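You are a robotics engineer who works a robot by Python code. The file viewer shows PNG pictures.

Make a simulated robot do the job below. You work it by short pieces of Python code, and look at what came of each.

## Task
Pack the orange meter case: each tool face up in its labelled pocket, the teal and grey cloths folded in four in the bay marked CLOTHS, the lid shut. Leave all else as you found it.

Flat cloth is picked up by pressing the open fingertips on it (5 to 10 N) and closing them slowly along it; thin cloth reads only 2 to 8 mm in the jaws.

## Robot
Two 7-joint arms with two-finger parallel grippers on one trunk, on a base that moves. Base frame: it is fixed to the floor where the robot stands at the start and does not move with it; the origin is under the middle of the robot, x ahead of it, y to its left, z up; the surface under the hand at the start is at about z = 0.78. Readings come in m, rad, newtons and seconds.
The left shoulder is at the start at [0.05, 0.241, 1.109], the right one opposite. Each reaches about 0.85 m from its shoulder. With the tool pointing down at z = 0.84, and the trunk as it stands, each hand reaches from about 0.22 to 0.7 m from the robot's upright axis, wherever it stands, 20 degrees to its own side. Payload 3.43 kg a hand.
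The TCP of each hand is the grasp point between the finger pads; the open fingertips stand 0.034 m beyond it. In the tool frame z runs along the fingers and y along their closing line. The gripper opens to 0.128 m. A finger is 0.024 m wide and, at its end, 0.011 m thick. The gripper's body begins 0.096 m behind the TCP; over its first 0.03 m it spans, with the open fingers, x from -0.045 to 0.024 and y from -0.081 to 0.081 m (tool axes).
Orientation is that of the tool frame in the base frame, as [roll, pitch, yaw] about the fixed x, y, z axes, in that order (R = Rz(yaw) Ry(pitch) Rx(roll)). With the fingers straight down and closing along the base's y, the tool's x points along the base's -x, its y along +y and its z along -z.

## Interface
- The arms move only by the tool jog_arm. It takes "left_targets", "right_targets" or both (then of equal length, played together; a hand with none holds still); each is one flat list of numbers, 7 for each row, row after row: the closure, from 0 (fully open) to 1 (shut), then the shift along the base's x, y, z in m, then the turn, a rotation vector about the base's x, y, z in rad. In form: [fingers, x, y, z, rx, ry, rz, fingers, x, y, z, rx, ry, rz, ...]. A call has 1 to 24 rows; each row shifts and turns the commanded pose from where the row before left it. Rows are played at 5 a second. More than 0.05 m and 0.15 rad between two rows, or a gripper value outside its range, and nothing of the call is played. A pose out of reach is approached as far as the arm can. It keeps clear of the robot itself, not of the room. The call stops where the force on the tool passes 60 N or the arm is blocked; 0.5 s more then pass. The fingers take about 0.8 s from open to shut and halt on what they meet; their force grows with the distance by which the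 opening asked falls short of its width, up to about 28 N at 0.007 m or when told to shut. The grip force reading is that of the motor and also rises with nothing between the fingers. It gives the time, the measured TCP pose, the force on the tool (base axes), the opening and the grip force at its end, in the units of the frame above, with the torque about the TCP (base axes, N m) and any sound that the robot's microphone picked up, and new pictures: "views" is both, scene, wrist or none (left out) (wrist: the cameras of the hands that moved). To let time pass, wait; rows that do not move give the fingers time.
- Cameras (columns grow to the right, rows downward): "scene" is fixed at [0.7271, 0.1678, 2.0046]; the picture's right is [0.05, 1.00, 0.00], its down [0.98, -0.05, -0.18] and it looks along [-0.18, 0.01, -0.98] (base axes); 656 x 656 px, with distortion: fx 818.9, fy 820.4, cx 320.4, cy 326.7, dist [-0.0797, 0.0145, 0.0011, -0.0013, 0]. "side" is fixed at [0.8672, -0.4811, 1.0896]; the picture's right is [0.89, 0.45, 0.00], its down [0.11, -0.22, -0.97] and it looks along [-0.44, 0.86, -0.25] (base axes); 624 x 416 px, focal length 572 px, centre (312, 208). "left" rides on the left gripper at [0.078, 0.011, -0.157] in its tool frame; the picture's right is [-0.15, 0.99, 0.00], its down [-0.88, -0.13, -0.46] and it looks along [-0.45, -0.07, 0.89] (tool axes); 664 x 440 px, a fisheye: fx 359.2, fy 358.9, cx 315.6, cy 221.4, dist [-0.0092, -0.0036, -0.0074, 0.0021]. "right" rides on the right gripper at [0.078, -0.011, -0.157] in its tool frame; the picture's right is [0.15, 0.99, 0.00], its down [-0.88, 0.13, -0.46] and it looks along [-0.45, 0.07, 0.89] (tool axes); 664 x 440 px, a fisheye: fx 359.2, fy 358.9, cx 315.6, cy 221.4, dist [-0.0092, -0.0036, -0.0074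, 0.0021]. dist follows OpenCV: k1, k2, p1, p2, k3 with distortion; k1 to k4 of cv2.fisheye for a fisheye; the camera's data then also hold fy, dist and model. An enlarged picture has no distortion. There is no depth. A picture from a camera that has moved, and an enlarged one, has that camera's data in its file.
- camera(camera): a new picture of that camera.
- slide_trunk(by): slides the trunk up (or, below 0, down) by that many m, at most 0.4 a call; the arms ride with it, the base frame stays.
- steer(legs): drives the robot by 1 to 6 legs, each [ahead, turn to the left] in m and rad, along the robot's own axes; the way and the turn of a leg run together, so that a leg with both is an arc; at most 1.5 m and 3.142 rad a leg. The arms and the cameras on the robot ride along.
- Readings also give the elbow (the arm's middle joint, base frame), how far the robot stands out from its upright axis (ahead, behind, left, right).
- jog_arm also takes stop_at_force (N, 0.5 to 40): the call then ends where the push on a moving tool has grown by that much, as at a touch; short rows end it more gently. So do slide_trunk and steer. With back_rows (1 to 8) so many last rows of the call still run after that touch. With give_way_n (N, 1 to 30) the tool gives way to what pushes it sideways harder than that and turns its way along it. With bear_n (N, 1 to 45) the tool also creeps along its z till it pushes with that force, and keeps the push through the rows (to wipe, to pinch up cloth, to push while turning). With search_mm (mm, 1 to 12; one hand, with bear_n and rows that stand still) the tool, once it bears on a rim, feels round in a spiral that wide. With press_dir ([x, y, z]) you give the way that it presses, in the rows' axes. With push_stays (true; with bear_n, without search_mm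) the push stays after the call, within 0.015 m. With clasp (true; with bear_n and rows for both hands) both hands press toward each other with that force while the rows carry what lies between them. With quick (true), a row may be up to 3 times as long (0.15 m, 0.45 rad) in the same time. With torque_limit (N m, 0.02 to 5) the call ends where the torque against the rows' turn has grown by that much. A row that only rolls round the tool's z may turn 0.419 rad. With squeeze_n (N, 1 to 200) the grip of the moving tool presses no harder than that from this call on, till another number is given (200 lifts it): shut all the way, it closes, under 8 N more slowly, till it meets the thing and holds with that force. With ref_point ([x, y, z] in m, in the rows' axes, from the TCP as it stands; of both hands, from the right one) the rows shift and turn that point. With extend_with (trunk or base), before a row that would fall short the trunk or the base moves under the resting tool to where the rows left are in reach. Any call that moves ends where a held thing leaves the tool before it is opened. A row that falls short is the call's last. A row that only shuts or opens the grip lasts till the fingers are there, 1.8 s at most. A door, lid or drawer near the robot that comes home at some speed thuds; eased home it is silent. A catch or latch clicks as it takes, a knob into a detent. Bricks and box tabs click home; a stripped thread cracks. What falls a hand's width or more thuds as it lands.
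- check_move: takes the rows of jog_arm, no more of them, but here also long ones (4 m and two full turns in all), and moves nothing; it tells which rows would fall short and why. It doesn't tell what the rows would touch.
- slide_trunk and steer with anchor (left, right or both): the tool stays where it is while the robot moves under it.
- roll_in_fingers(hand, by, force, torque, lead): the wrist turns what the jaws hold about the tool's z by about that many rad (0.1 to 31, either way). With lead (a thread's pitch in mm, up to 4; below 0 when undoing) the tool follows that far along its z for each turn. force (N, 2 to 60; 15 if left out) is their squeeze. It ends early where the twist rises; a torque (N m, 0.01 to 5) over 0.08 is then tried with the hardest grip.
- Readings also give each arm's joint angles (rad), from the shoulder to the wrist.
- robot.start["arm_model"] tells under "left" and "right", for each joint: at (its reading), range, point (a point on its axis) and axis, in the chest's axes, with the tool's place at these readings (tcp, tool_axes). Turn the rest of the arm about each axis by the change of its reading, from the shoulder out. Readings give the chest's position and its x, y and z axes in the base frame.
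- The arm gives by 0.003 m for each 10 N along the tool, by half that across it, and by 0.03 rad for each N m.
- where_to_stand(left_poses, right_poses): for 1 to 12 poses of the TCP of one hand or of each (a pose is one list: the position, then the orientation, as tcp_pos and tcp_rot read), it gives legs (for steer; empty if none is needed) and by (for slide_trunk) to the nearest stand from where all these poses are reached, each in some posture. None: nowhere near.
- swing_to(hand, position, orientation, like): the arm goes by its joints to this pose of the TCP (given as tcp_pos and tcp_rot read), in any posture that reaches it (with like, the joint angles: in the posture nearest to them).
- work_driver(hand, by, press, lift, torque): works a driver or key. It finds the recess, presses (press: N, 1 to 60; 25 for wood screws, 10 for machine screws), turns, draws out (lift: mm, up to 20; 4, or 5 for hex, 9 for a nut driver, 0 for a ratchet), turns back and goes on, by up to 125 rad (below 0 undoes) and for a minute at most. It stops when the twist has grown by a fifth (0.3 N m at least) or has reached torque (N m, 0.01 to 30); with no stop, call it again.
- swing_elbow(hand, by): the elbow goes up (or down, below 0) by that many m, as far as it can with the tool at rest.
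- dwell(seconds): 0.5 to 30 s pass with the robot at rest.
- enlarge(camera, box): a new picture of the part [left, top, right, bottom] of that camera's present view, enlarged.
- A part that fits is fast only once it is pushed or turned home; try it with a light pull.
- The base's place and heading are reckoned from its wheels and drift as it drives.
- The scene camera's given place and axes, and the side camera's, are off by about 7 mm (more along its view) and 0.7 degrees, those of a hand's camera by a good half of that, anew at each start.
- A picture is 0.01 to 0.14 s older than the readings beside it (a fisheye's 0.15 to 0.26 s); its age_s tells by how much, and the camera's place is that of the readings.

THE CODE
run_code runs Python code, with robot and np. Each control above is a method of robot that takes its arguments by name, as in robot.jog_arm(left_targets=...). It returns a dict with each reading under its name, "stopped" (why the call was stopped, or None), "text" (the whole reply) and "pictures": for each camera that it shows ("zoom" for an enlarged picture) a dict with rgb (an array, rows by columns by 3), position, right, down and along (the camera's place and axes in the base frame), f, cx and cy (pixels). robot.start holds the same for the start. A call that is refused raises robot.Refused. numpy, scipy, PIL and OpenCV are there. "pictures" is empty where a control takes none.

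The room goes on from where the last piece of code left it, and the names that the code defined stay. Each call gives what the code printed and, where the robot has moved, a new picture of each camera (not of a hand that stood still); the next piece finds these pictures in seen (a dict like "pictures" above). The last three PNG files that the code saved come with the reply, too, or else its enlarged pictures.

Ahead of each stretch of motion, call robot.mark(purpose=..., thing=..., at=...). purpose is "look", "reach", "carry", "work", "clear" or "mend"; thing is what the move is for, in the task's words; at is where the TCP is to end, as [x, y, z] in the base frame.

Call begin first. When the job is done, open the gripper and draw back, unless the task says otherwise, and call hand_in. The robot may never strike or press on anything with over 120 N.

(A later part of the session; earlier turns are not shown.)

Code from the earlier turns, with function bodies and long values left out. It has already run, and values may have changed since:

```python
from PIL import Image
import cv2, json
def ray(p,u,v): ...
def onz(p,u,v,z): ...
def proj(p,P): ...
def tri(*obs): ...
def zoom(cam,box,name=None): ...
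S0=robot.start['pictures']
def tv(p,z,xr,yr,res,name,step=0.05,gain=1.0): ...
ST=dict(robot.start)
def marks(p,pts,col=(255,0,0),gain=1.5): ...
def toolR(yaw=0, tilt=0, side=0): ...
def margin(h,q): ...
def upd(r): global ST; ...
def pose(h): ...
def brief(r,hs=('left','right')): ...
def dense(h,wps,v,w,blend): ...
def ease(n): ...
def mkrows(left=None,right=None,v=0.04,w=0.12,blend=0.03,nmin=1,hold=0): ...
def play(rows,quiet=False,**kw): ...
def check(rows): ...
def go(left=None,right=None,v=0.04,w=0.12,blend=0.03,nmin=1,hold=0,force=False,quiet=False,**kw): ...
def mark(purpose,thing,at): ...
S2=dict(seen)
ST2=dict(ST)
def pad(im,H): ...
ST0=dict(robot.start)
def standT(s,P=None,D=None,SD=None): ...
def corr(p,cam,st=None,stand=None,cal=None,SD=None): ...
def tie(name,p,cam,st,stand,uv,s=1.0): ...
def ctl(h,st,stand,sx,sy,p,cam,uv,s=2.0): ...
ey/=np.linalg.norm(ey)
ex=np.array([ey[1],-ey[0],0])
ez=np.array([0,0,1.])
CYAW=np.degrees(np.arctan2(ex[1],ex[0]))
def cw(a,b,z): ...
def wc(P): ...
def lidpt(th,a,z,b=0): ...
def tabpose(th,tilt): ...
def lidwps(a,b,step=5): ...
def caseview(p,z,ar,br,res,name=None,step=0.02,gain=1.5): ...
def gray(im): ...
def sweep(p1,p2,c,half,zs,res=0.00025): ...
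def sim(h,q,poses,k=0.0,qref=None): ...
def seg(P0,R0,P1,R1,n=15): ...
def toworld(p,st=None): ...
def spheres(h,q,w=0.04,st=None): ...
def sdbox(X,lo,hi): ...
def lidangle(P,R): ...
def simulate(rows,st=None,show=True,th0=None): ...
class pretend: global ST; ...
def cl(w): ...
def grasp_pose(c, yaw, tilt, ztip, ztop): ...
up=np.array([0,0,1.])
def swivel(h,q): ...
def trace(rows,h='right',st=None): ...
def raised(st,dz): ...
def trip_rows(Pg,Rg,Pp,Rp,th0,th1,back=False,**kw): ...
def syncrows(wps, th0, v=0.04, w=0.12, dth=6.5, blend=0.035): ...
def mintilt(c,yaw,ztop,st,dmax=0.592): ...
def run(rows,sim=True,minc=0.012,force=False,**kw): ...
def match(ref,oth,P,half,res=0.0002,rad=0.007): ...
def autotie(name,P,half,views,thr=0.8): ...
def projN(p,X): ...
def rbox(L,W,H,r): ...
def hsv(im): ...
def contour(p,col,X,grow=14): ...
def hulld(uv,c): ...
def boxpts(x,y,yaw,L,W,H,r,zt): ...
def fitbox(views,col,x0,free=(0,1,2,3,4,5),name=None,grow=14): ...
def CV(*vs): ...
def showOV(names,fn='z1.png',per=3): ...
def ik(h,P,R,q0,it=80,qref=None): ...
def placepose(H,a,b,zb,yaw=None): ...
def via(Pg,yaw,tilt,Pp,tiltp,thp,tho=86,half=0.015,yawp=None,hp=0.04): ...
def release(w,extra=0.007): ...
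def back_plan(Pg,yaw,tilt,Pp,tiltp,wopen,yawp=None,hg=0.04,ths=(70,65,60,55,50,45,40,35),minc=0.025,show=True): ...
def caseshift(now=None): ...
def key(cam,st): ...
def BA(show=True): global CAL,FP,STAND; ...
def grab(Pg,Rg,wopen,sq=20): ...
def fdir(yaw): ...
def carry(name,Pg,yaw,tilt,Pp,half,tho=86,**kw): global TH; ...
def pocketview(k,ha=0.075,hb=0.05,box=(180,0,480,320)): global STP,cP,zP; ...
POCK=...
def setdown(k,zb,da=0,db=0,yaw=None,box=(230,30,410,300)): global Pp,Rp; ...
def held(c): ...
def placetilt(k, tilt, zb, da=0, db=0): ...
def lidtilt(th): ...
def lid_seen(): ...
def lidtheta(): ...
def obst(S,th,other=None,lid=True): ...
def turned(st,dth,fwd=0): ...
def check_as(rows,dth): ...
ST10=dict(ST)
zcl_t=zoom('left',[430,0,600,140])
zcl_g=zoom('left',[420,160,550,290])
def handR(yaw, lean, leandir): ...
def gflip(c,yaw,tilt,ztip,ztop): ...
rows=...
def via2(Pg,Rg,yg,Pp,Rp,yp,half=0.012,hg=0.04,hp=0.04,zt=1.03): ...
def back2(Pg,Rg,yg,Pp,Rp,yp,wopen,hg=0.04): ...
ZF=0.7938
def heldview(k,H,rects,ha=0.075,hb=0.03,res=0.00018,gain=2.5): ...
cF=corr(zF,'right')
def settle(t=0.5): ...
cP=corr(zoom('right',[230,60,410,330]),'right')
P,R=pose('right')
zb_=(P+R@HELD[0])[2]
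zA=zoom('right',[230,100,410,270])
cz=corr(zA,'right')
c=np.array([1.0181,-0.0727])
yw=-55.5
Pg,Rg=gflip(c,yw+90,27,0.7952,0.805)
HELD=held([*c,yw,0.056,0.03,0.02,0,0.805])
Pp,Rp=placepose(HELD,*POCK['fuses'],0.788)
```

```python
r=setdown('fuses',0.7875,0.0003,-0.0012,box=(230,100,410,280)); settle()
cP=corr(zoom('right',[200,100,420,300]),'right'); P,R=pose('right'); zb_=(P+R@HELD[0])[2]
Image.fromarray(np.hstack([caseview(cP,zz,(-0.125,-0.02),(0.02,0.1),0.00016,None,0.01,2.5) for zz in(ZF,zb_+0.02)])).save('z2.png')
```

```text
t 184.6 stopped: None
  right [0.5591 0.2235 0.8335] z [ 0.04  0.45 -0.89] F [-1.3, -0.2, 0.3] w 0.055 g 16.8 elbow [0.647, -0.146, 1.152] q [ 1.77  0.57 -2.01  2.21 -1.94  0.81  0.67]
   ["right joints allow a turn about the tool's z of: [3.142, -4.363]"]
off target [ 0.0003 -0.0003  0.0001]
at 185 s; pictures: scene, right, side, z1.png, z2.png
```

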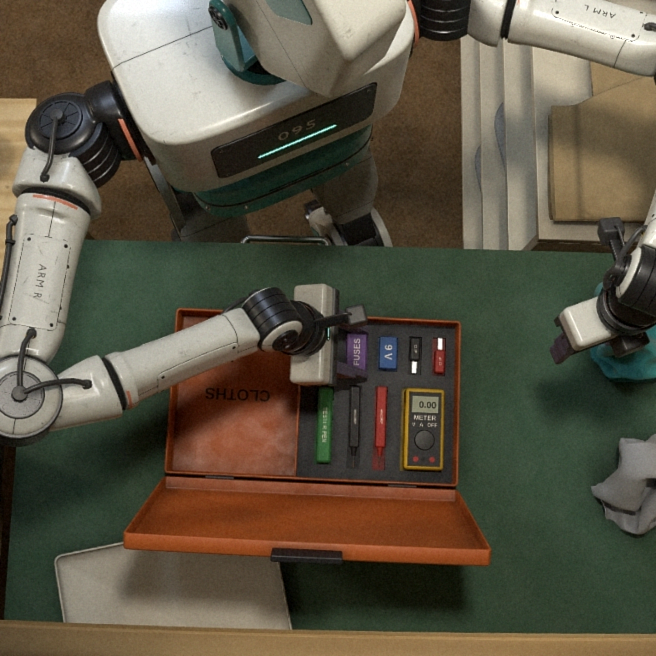

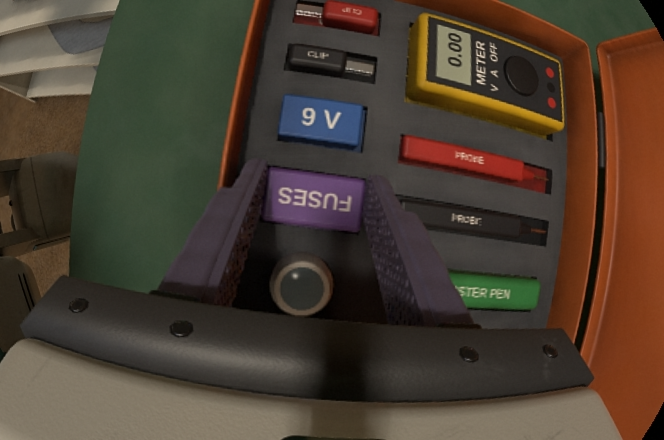

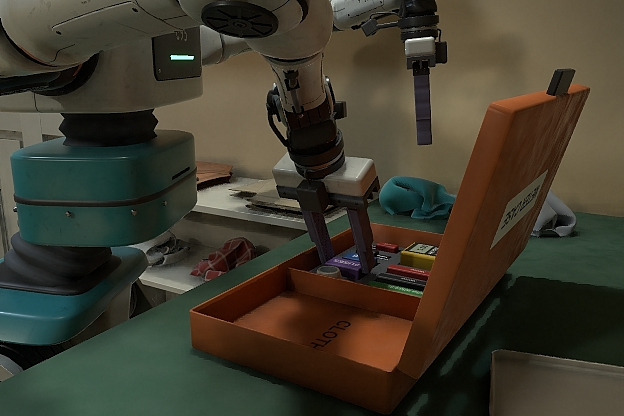

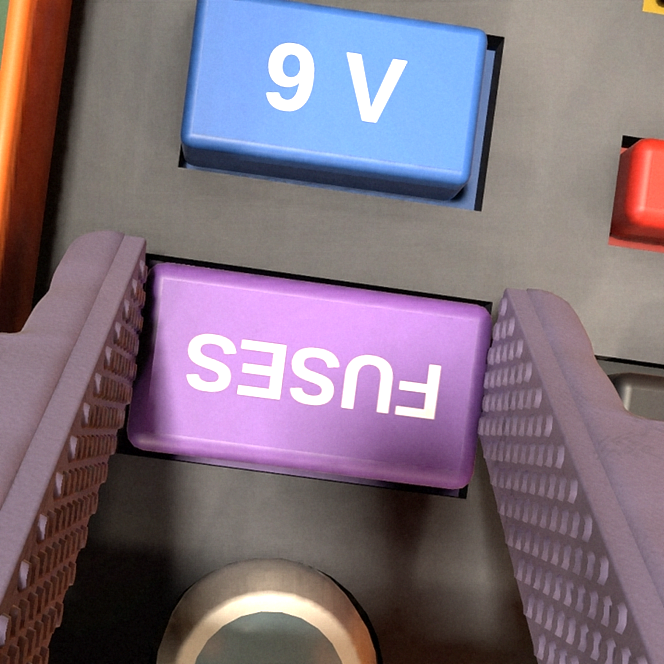

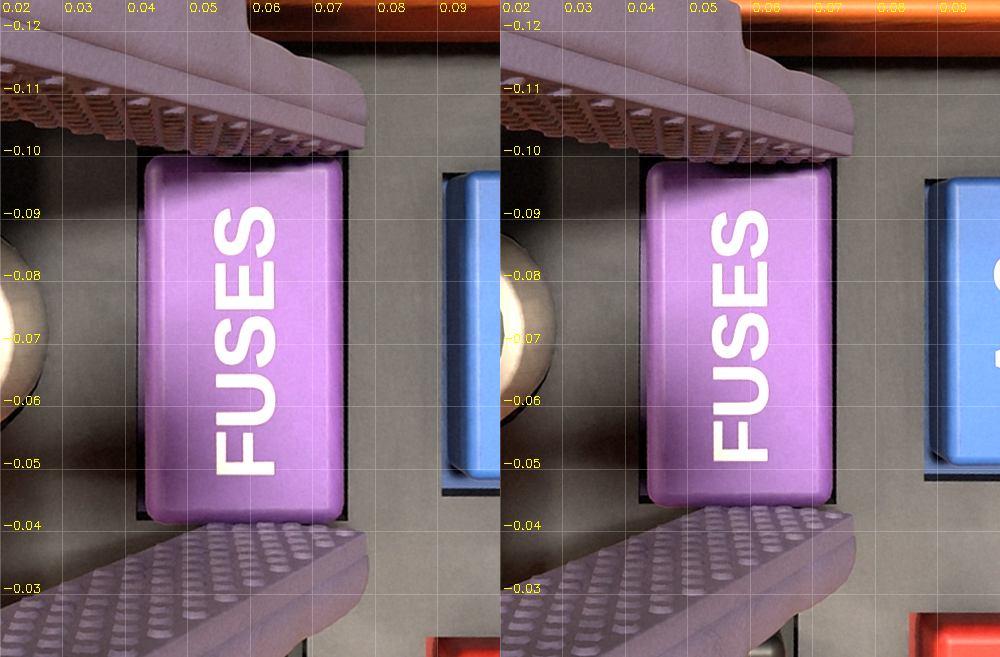

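```python
mark('clear','fuse box',Pp+0.06*up)
r=release(0.055,0.006); settle()
ST11=dict(ST)
zt1=zoom('left',[375,10,545,190]); zg1=zoom('left',[320,210,460,340]); zt2=zoom('side',[365,165,475,235]); zg2=zoom('scene',[560,420,656,550]); zt3=zoom('scene',[560,270,656,400])
def cat(ims,gain=1.8):
    ims=[marks(p,[],gain=gain) if isinstance(p,dict) else p for p in ims]; H=max(i.shape[0] for i in ims); return np.hstack([pad(i,H) for i in ims])
Image.fromarray(cat([zt1,zcl_t])).save('z1.png'); Image.fromarray(cat([zt2,zt3])).save('z2.png'); Image.fromarray(cat([zcl_g,zg2])).save('z3.png')
```

```text
at 186 s; pictures: scene, right, side, z1.png, z2.png, z3.png
```

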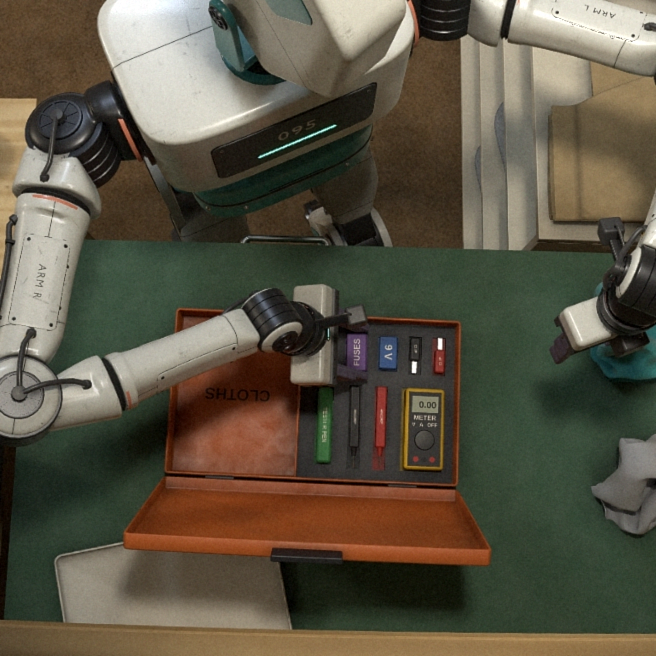

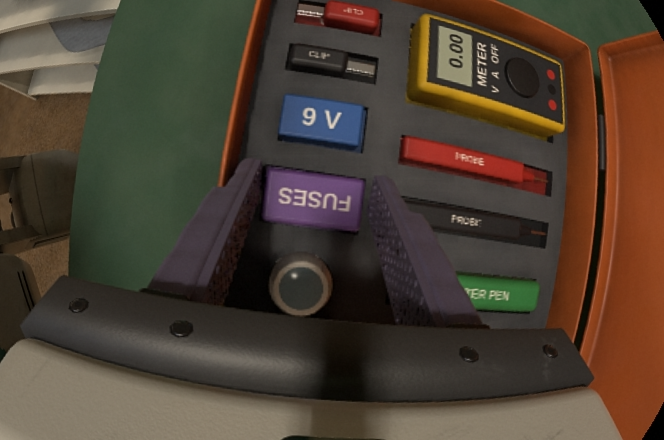

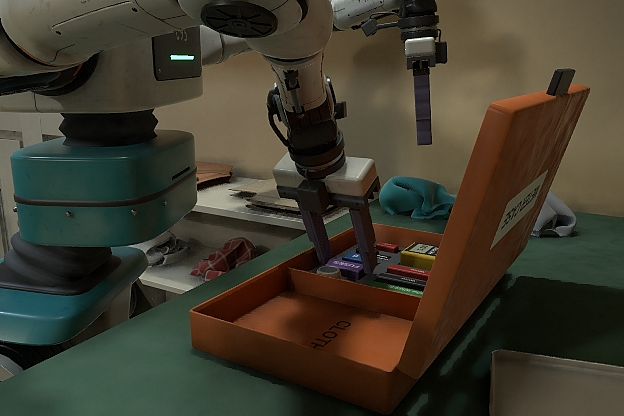

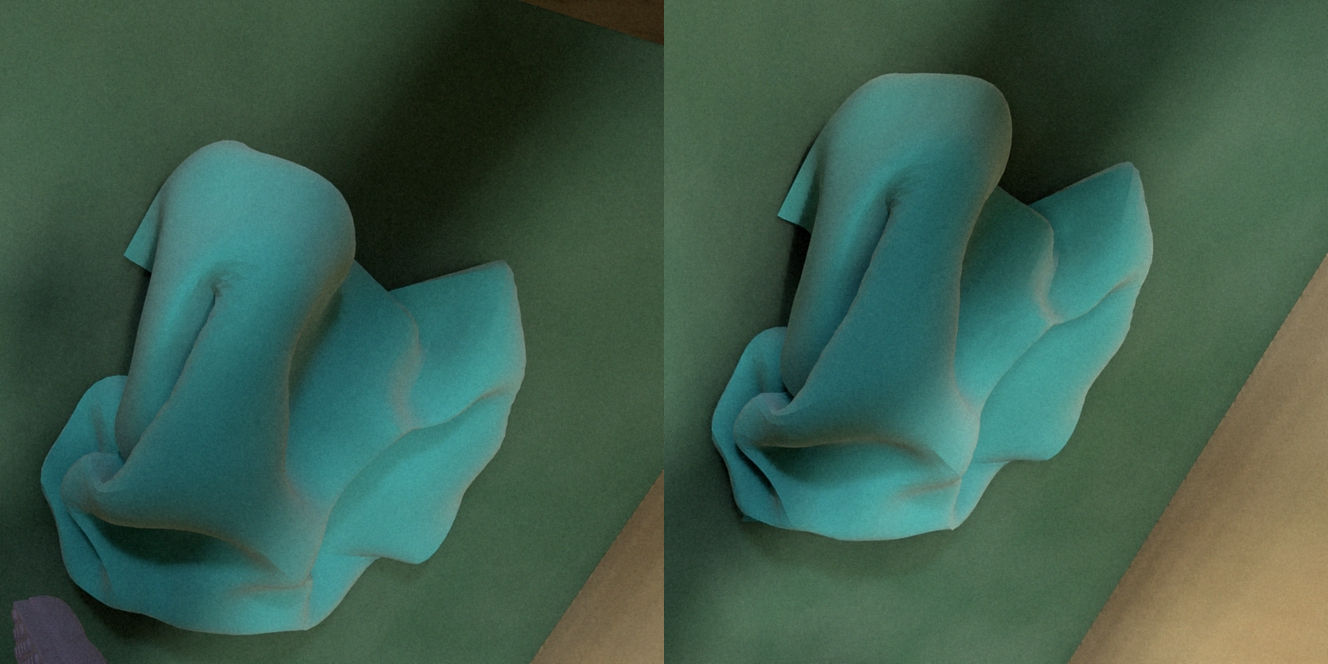

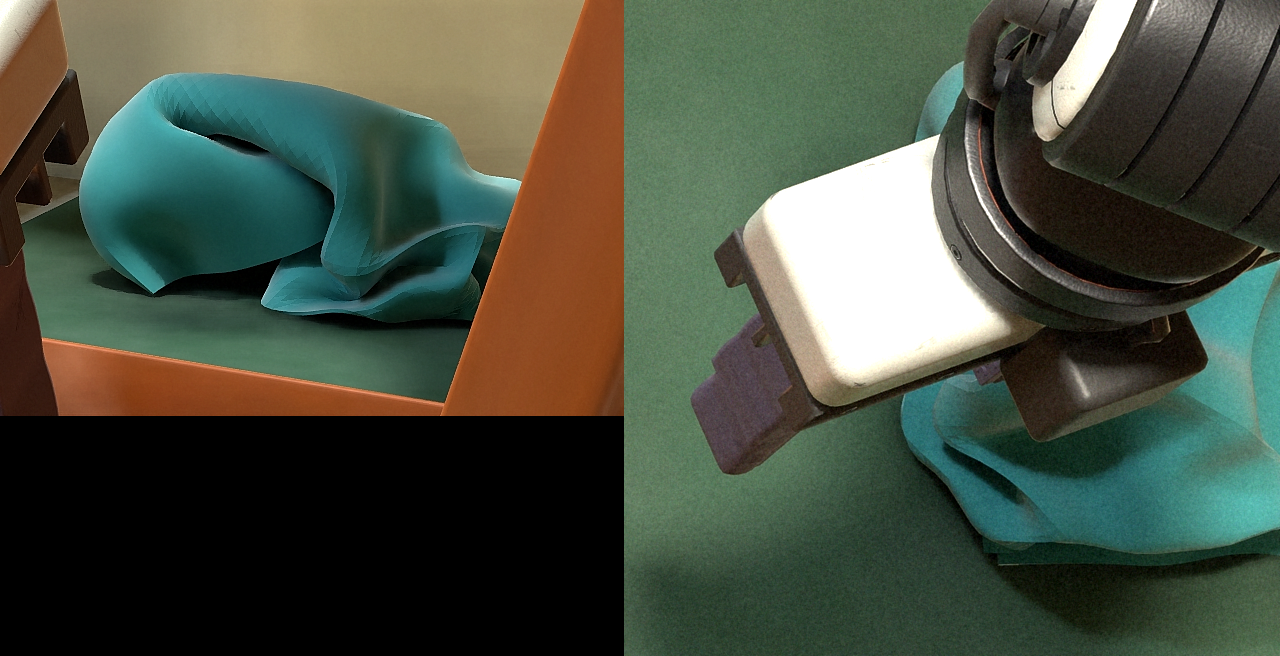

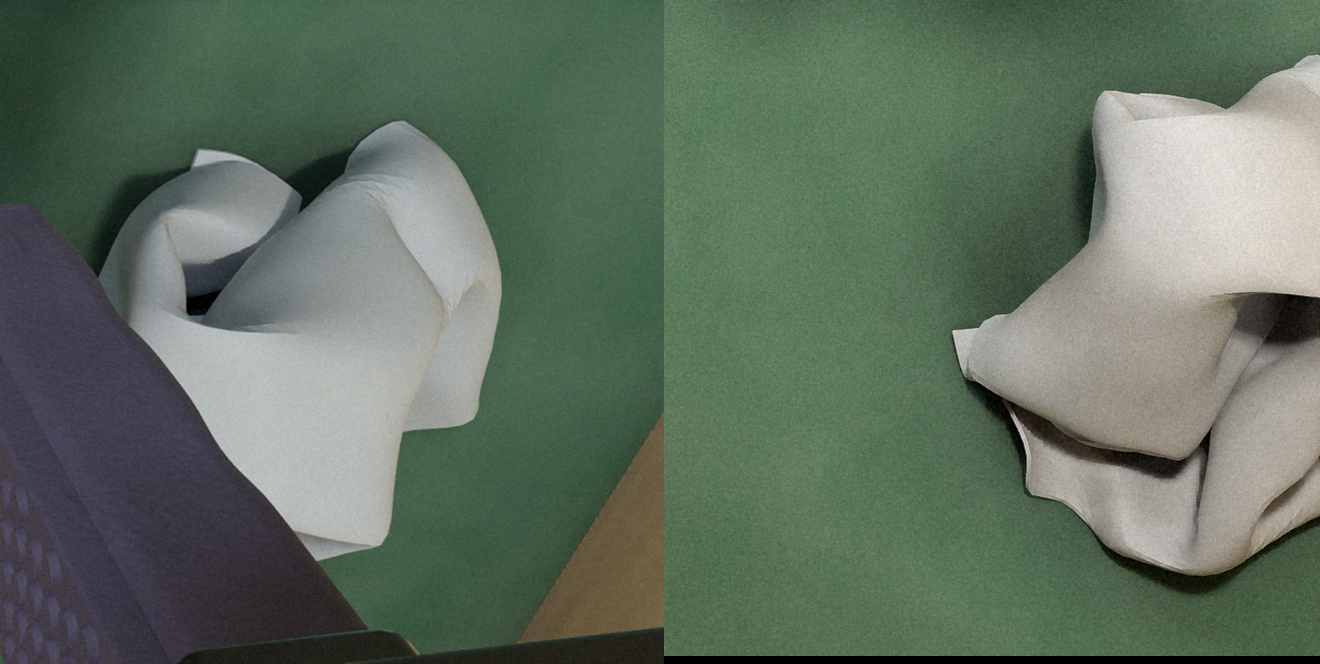

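```python
c1=corr(zt1,'left',ST11); c2=corr(zcl_t,'left',ST10); c3=corr(zt2,'side')
print('A',tri((c1,125,255),(c2,115,215),(c3,153,294)))
print('B',tri((c1,503,261),(c2,466,163)))
print('notch',tri((c1,390,290),(c2,367,204)))
print('hump',tri((c1,217,285),(c2,228,203)))
print('far',tri((c1,308,630),(c2,289,529)),tri((c1,420,563),(c2,386,460)))
print('table corner',onz(corr(seen['left'],'left') if 'left' in seen else c1,597,55,0.781))
for S_,st_ in((S0,ST0),(S2,ST2)):
    pass
a=cv2.resize(S2['left']['rgb'][60:310,560:664],None,fx=3,fy=3,interpolation=cv2.INTER_CUBIC); b=cv2.resize(S0['left']['rgb'][170:290,500:620],None,fx=6,fy=6,interpolation=cv2.INTER_CUBIC)
Image.fromarray(np.clip(cat([a,b])*1.8,0,255).astype(np.uint8)).save('z1.png')
```

```text
A (array([0.5002, 0.6016, 0.7819]), [0.0018, 0.0024, 0.002])
B (array([0.4842, 0.707 , 0.815 ]), [0.001, 0.001])
notch (array([0.497 , 0.6715, 0.8234]), [0.0013, 0.0013])
hump (array([0.5021, 0.6062, 0.8546]), [0.0011, 0.0011])
far (array([0.6068, 0.6923, 0.824 ]), [0.0, 0.0]) (array([0.58  , 0.7301, 0.8126]), [0.0004, 0.0004])
table corner [0.4303 0.8326 0.781 ]
at 186 s; pictures: z1.png
```

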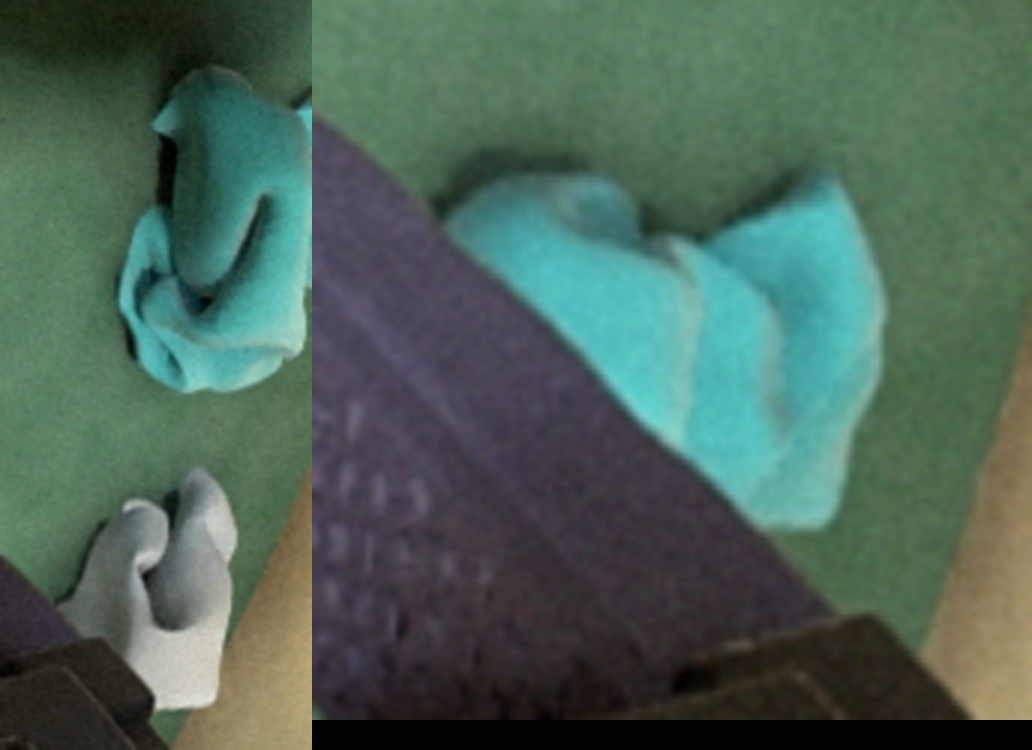

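```python
import inspect, time
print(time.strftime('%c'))
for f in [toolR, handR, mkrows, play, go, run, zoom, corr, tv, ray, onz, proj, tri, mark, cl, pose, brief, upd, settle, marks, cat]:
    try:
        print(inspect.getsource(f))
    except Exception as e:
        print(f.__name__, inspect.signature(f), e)
brief()
```

```text
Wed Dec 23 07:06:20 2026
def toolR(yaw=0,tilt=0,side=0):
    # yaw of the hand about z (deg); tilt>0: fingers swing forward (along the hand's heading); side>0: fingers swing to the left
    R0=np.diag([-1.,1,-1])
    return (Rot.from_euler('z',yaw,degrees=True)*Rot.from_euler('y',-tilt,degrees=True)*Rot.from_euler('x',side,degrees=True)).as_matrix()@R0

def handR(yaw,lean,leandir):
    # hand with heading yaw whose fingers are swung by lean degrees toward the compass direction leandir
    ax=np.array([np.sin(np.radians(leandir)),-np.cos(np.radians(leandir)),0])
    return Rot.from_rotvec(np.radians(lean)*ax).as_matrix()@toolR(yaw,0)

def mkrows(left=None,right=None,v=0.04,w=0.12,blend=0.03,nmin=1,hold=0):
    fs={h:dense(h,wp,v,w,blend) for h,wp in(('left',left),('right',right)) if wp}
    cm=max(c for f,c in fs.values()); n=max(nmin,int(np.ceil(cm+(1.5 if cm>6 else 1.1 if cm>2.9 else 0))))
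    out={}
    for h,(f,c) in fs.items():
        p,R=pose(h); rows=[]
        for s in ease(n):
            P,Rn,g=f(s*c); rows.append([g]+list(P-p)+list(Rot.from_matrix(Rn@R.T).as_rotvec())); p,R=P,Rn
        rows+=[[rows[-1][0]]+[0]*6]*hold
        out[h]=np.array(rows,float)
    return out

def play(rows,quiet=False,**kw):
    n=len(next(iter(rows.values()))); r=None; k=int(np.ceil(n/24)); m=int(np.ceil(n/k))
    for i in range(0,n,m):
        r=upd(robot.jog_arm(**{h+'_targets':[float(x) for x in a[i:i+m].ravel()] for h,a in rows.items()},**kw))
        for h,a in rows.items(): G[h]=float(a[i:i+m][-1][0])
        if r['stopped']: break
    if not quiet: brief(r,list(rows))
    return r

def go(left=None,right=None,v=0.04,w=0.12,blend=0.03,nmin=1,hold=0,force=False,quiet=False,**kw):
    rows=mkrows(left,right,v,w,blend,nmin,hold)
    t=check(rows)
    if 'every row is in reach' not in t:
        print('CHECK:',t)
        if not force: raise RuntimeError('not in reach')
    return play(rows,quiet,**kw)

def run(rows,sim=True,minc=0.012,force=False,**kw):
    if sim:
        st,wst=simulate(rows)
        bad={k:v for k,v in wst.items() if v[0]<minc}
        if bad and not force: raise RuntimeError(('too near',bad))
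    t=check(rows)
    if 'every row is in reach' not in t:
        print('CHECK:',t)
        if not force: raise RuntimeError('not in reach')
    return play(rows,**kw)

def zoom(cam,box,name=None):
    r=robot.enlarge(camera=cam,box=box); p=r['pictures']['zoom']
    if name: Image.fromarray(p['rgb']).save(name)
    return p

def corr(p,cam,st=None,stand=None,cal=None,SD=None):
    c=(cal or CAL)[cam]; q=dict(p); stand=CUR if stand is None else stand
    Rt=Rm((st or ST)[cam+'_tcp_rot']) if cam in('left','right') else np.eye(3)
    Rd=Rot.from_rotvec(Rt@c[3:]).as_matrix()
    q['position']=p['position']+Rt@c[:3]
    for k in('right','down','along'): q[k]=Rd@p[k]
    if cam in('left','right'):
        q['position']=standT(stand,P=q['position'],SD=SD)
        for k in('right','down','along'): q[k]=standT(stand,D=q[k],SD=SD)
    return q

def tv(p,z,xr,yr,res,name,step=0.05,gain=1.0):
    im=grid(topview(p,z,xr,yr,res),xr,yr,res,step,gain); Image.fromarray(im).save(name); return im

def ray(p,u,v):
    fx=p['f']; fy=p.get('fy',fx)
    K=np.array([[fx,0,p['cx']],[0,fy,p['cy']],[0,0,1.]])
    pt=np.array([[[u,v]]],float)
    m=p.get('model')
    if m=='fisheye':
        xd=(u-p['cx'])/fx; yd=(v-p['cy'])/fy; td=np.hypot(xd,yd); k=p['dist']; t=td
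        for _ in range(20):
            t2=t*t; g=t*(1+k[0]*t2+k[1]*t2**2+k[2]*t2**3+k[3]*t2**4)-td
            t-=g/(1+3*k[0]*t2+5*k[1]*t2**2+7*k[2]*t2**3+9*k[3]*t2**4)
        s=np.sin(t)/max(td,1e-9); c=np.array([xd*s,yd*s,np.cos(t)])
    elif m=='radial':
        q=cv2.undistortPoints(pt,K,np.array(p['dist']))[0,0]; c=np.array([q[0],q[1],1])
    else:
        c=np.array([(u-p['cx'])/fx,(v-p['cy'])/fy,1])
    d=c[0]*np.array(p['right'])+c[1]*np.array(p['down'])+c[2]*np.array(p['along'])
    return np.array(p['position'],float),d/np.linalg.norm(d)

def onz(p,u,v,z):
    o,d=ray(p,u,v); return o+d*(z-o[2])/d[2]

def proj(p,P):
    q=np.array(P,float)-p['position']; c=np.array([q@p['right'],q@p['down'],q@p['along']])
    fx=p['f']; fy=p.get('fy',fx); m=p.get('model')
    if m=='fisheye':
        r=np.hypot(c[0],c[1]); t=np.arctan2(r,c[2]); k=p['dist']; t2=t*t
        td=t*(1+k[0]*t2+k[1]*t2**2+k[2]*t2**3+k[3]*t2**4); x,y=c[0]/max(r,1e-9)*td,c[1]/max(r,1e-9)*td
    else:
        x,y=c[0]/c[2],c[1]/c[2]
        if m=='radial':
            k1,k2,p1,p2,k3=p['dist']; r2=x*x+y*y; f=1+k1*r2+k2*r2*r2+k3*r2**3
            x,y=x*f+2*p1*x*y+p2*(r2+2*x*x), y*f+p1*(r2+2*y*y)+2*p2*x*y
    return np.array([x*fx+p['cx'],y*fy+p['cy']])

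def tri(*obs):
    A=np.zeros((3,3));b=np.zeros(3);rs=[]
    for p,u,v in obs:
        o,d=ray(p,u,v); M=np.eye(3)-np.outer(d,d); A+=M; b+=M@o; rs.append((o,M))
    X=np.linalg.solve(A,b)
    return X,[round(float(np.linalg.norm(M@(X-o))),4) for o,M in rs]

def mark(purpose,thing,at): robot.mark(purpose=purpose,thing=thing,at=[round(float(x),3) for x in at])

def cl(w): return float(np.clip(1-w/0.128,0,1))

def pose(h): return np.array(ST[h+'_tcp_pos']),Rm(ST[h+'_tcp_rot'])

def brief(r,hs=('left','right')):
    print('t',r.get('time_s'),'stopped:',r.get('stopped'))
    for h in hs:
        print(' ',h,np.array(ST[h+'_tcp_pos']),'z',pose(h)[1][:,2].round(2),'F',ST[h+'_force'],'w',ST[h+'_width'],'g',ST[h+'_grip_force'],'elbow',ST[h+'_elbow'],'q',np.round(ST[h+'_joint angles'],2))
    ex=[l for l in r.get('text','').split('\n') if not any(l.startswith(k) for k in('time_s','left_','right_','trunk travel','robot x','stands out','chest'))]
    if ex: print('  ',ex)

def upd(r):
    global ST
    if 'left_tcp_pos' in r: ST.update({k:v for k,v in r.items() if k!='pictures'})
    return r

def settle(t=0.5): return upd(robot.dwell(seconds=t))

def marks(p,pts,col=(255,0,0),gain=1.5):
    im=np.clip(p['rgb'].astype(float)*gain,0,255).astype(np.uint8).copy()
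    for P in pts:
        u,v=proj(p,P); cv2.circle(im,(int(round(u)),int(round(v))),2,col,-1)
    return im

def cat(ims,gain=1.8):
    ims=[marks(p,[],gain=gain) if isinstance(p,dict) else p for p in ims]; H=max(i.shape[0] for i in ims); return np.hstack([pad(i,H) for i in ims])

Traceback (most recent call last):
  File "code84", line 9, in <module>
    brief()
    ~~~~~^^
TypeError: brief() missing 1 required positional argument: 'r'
at 186 s; pictures: none, as the robot has not moved
```

```python
brief({})
pl=robot.camera(camera='left')['pictures']['left']
ps=robot.camera(camera='scene')['pictures']['scene']
pd=robot.camera(camera='side')['pictures']['side']
pr=robot.camera(camera='right')['pictures']['right']
Image.fromarray(cat([pl,pr],1.5)).save('z1.png')
Image.fromarray(cat([ps,pd],1.3)).save('z2.png')
```

```text
t None stopped: None
  left [0.58   0.5199 0.9803] z [ 0.09  0.03 -0.99] F [-0.2, 1.6, -0.6] w 0.061 g 0.1 elbow [0.286, 0.625, 1.155] q [ 1.78  0.83 -1.52  1.65 -1.48  1.69 -2.39]
  right [0.5592 0.2234 0.8335] z [ 0.03  0.45 -0.89] F [-1.0, 0.0, 0.4] w 0.061 g 0.1 elbow [0.647, -0.146, 1.152] q [ 1.77  0.57 -2.01  2.21 -1.93  0.81  0.66]
   ['']
at 186 s; pictures: z1.png, z2.png
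```

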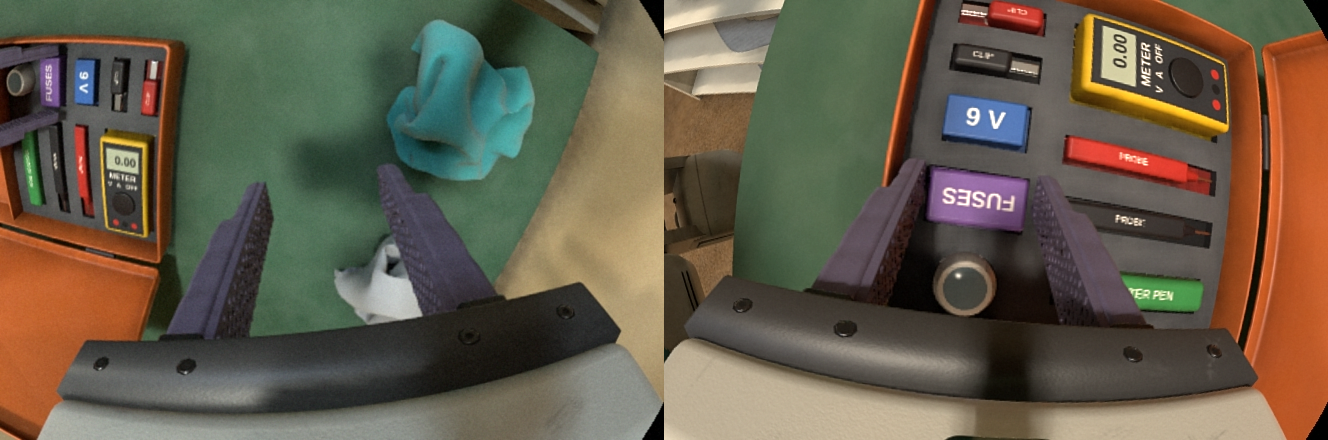

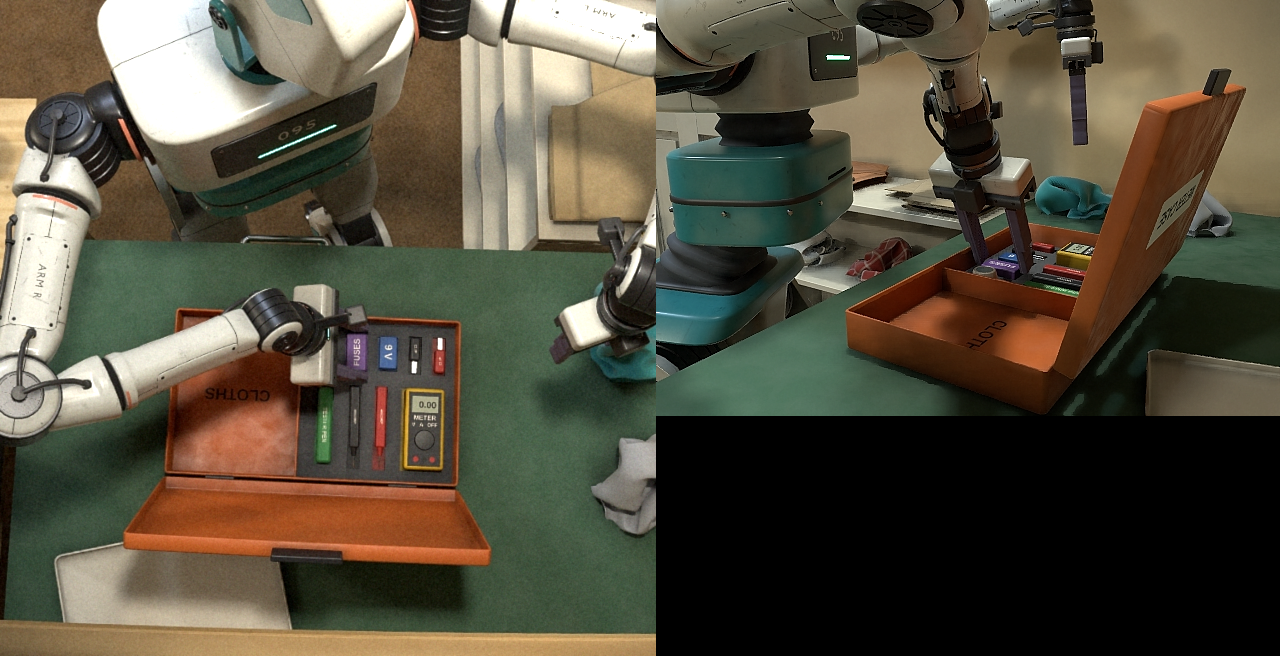

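```python
zl=zoom('left',[370,0,570,200]); zs=zoom('side',[365,160,465,235]); zc=zoom('scene',[556,300,656,400])
print(zl['rgb'].shape,zs['rgb'].shape,zc['rgb'].shape)
Image.fromarray(marks(zl,[],gain=1.6)).save('z1.png')
Image.fromarray(marks(zs,[],gain=2.2)).save('z2.png')
zg=zoom('side',[510,170,600,250]); Image.fromarray(marks(zg,[],gain=2.2)).save('z3.png')
TL0=corr(zl,'left'); TS0=corr(zs,'side')
```

```text
(664, 664, 3) (416, 624, 3) (656, 656, 3)
at 186 s; pictures: z1.png, z2.png, z3.png
```

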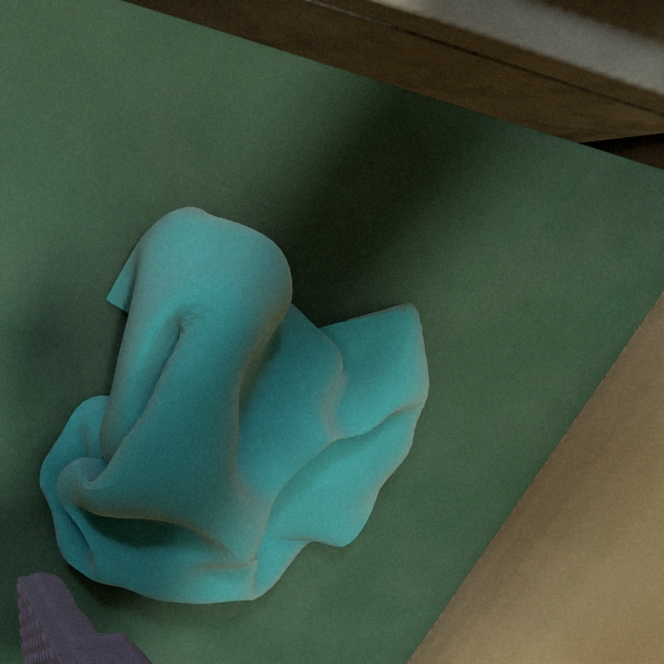

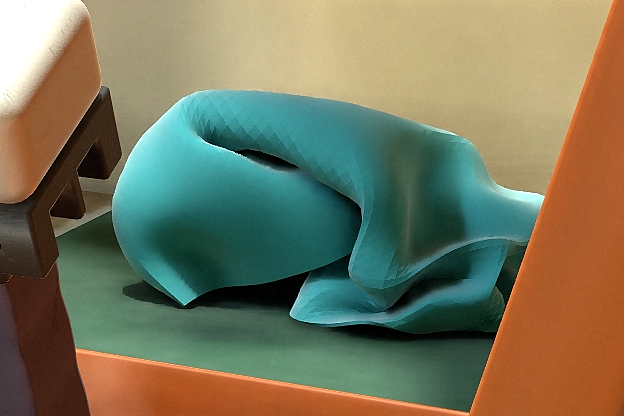

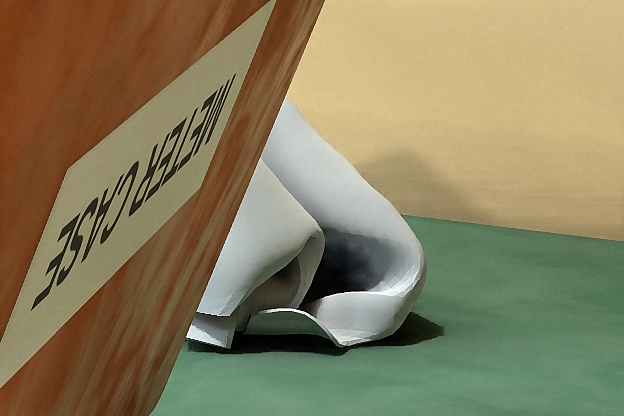

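```python
print({k:v for k,v in ST.items() if 'stands' in k or 'trunk' in k or 'chest' in k})
P,R=pose('right')
Rr=handR(-90,45,90)
wr=[(P+up(0.065),R),(np.array([0.52,0.30,0.93]),handR(-92,38,90)),(np.array([0.49,0.38,0.93]),Rr)]
wl=[(np.array([0.50,0.60,0.95]),toolR(15,28)),(np.array([0.455,0.655,0.905]),toolR(10,42))]
rows=mkrows(left=wl,right=wr)
st,w=simulate(rows); print(check(rows)); trace(rows,'left'); trace(rows,'right')
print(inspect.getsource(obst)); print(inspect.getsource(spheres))
```

```text
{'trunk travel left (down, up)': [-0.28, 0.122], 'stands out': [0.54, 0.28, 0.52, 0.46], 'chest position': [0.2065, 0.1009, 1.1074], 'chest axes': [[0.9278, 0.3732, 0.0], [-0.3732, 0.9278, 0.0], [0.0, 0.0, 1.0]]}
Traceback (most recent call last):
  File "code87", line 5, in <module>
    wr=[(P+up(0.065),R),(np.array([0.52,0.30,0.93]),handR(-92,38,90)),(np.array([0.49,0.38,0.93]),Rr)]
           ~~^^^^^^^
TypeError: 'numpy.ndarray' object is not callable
at 186 s; pictures: none, as the robot has not moved
```

```python
print(up,ez,ex,ey)
P,R=pose('right')
Rr=handR(-90,45,90)
wr=[(P+ez*0.065,R),(np.array([0.52,0.30,0.93]),handR(-92,38,90)),(np.array([0.49,0.38,0.93]),Rr)]
wl=[(np.array([0.50,0.60,0.95]),toolR(15,28)),(np.array([0.455,0.655,0.905]),toolR(10,42))]
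rows=mkrows(left=wl,right=wr)
st,w=simulate(rows); print(check(rows)); trace(rows,'left'); trace(rows,'right')
```

```text
[0. 0. 1.] [0. 0. 1.] [ 0.9964 -0.085   0.    ] [0.085  0.9964 0.    ]
rows 8 ikerr 0.0 margin {'left': np.float64(0.1), 'right': np.float64(0.3)} {} elbowR [ 0.64  -0.035  1.164] elbowL [0.002 0.609 1.109]
every row is in reach
0 [0.57 0.53 0.98] [ 1.79  0.91 -1.54  1.72 -1.51  1.64 -2.41] -2 [0.26 0.63 1.15]
2 [0.53 0.57 0.96] [ 1.75  1.19 -1.53  1.98 -1.64  1.48 -2.45] -4 [0.18 0.65 1.13]
4 [0.49 0.61 0.94] [ 1.69  1.51 -1.56  2.15 -1.76  1.21 -2.59] -3 [0.08 0.64 1.11]
6 [0.46 0.65 0.91] [ 1.58  1.75 -1.63  2.18 -1.8   0.86 -2.83] 1 [0.01 0.62 1.11]
7 [0.45 0.65 0.91] [ 1.52  1.8  -1.62  2.17 -1.78  0.76 -2.9 ] 4 [0.   0.61 1.11]
0 [0.56 0.22 0.85] [ 1.81  0.57 -1.98  2.21 -1.86  0.83  0.63] 18 [ 0.65 -0.15  1.16]
2 [0.55 0.24 0.91] [ 1.9   0.56 -1.89  2.22 -1.72  0.85  0.62] 18 [ 0.64 -0.14  1.19]
4 [0.52 0.31 0.93] [ 1.86  0.43 -1.82  2.17 -1.88  0.77  0.78] 16 [ 0.64 -0.1   1.18]
6 [0.5  0.37 0.93] [ 1.79  0.25 -1.79  2.07 -2.06  0.75  0.92] 15 [ 0.64 -0.05  1.17]
7 [0.49 0.38 0.93] [ 1.77  0.22 -1.78  2.04 -2.1   0.75  0.94] 15 [ 0.64 -0.04  1.16]
at 186 s; pictures: scene, side
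```

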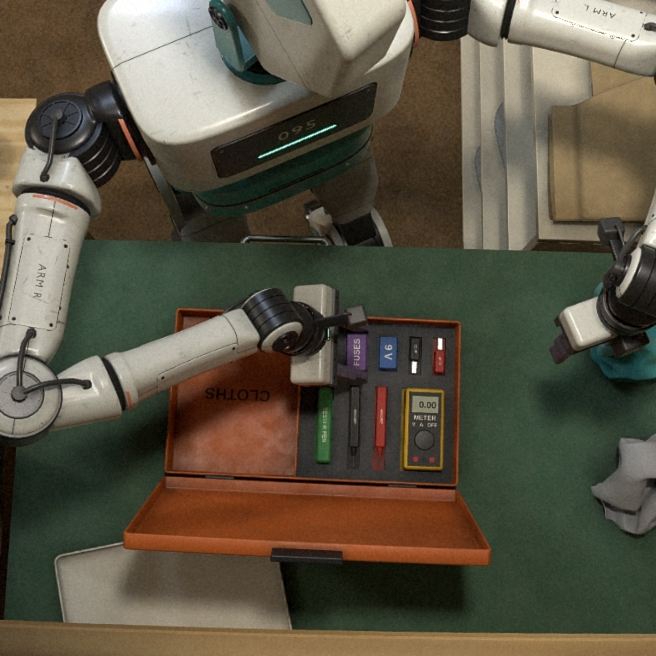

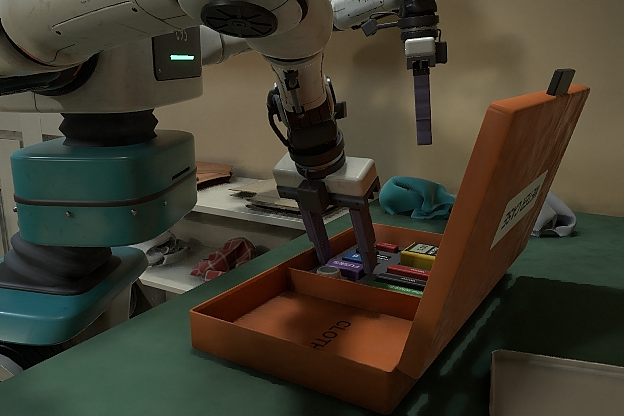

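```python
wl=[(np.array([0.51,0.61,0.95]),handR(22,24,12)),(np.array([0.46,0.665,0.905]),handR(28,38,8))]
rows=mkrows(left=wl,right=wr)
mark('reach','teal cloth',wl[-1][0])
r=run(rows); settle()
pl=robot.camera(camera='left')['pictures']['left']; pr=robot.camera(camera='right')['pictures']['right']
c=np.array([0.53,0.67,0.815])
def zat(cam,P,half,name=None):
    p=robot.camera(camera=cam)['pictures'][cam]; u,v=proj(corr(p,cam),P); H,W=p['rgb'].shape[:2]
    b=[int(u-half),int(v-half),int(u+half),int(v+half)]
    dx=max(0,-b[0])-max(0,b[2]-W); dy=max(0,-b[1])-max(0,b[3]-H); b=[max(0,b[0]+dx),max(0,b[1]+dy),min(W,b[2]+dx),min(H,b[3]+dy)]
    return corr(zoom(cam,b),cam)
def sv(p,name,gain=1.7,pts=()): Image.fromarray(marks(p,pts,gain=gain)).save(name)
TL1=zat('left',c,140); TR1=zat('right',c,90)
sv(TL1,'z1.png'); sv(TR1,'z2.png')
```

```text
rows 8 ikerr 0.0 margin {'left': np.float64(0.35), 'right': np.float64(0.3)} {} elbowR [ 0.64  -0.035  1.164] elbowL [0.018 0.618 1.106]
t 188.5 stopped: None
  left [0.4596 0.665  0.9052] z [ 0.61  0.08 -0.79] F [3.8, -2.7, 2.2] w 0.061 g 0.2 elbow [0.016, 0.617, 1.109] q [ 1.53  1.74 -1.6   2.1  -1.69  0.85 -2.65]
  right [0.49   0.3802 0.9299] z [-0.    0.71 -0.7 ] F [-0.4, -1.3, -1.1] w 0.061 g 0.2 elbow [0.642, -0.039, 1.16] q [ 1.75  0.23 -1.77  2.05 -2.11  0.76  0.94]
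   ["left joints allow a turn about the tool's z of: [0.349, -5.585]", "right joints allow a turn about the tool's z of: [2.967, -5.236]"]
at 189 s; pictures: scene, right, left, side, z1.png, z2.png
```

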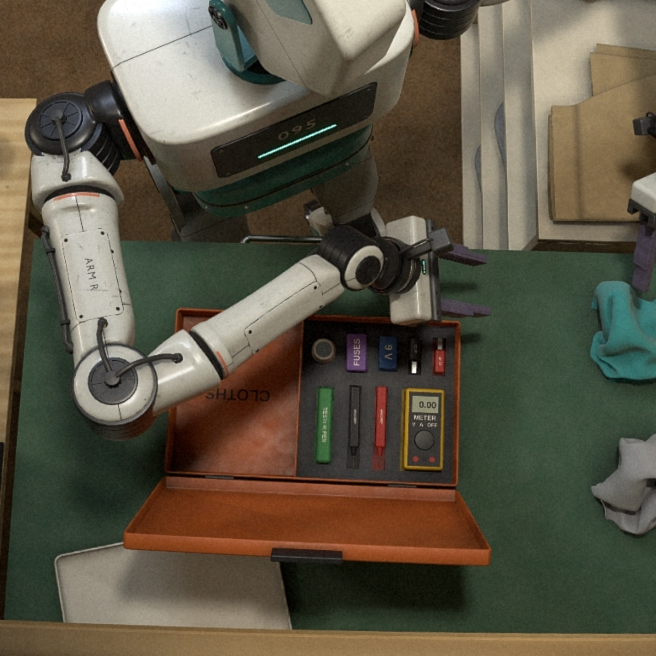

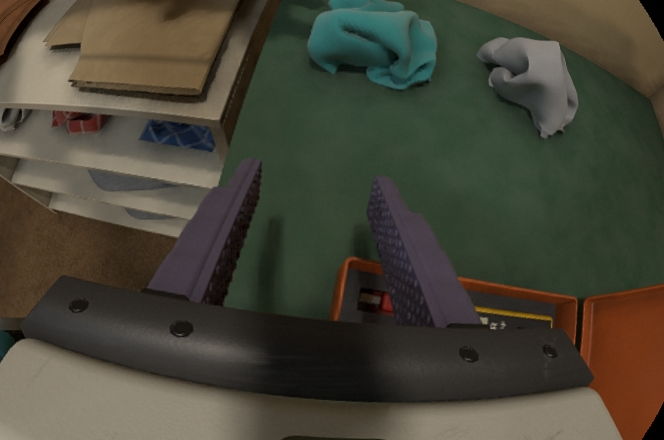

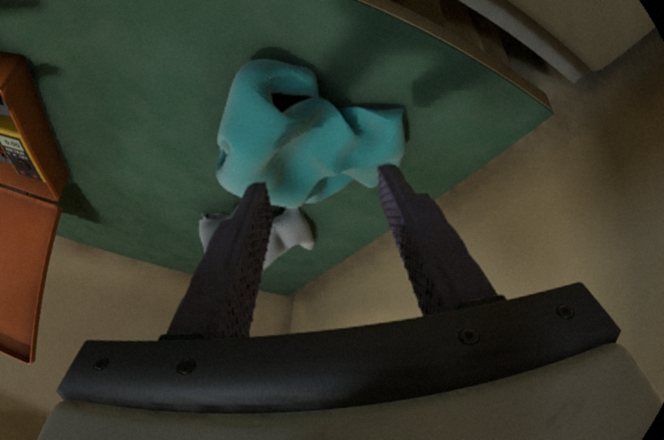

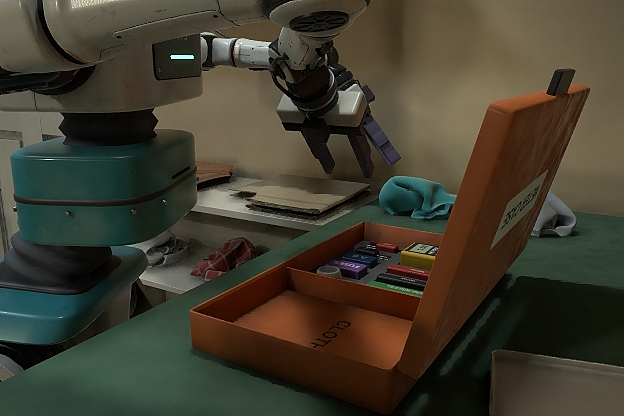

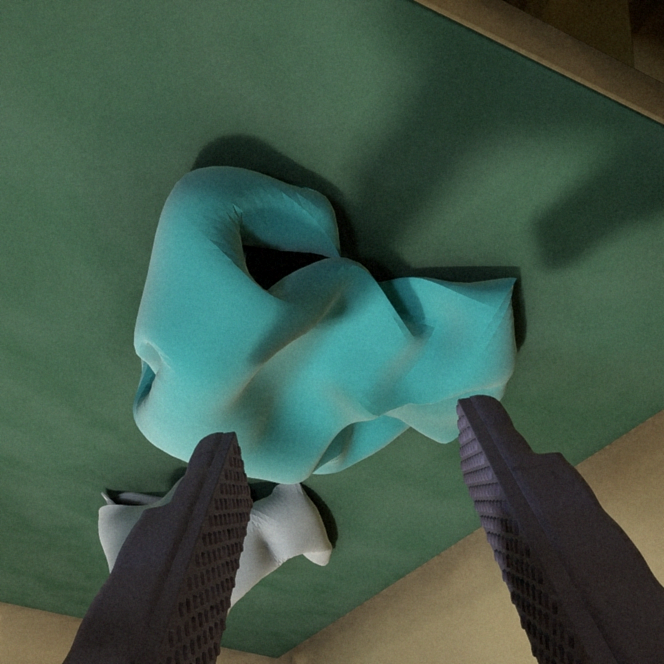

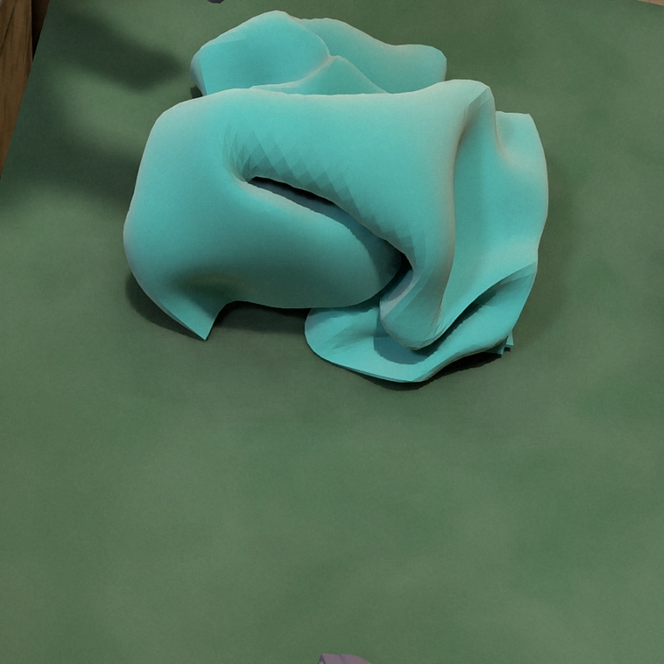

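```python
B,e=tri((TL0,412,303),(TL1,517,278)); print(B,e)
print(tri((TL0,419,315),(TL1,517,278)))
A,e=tri((TL0,107,299),(TR1,207,340),(TS0,186,305)); print(A,e)
print('notch',tri((TL0,320,326),(TL1,412,335)))
print('edge pt', tri((TL0,345,546),(TL1,447,443)))
z1=zat('left',B+np.array([0.01,-0.015,0]),48); sv(z1,'z1.png',2.0); TL1b=z1
z2=zat('right',np.array([0.52,0.70,0.80]),40); sv(z2,'z2.png',1.8); TR1b=z2
z3=zat('right',np.array([0.79,0.62,0.81]),65); sv(z3,'z3.png',1.7); GR1=z3
```

```text
[0.4826 0.7229 0.7889] [0.0009, 0.0009]
(array([0.4859, 0.7266, 0.787 ]), [0.0033, 0.0033])
[0.5019 0.5999 0.7822] [0.0016, 0.0004, 0.0016]
notch (array([0.4969, 0.684 , 0.8116]), [0.0063, 0.0063])
edge pt (array([0.5842, 0.7424, 0.797 ]), [0.0005, 0.0005])
at 189 s; pictures: z1.png, z2.png, z3.png
```

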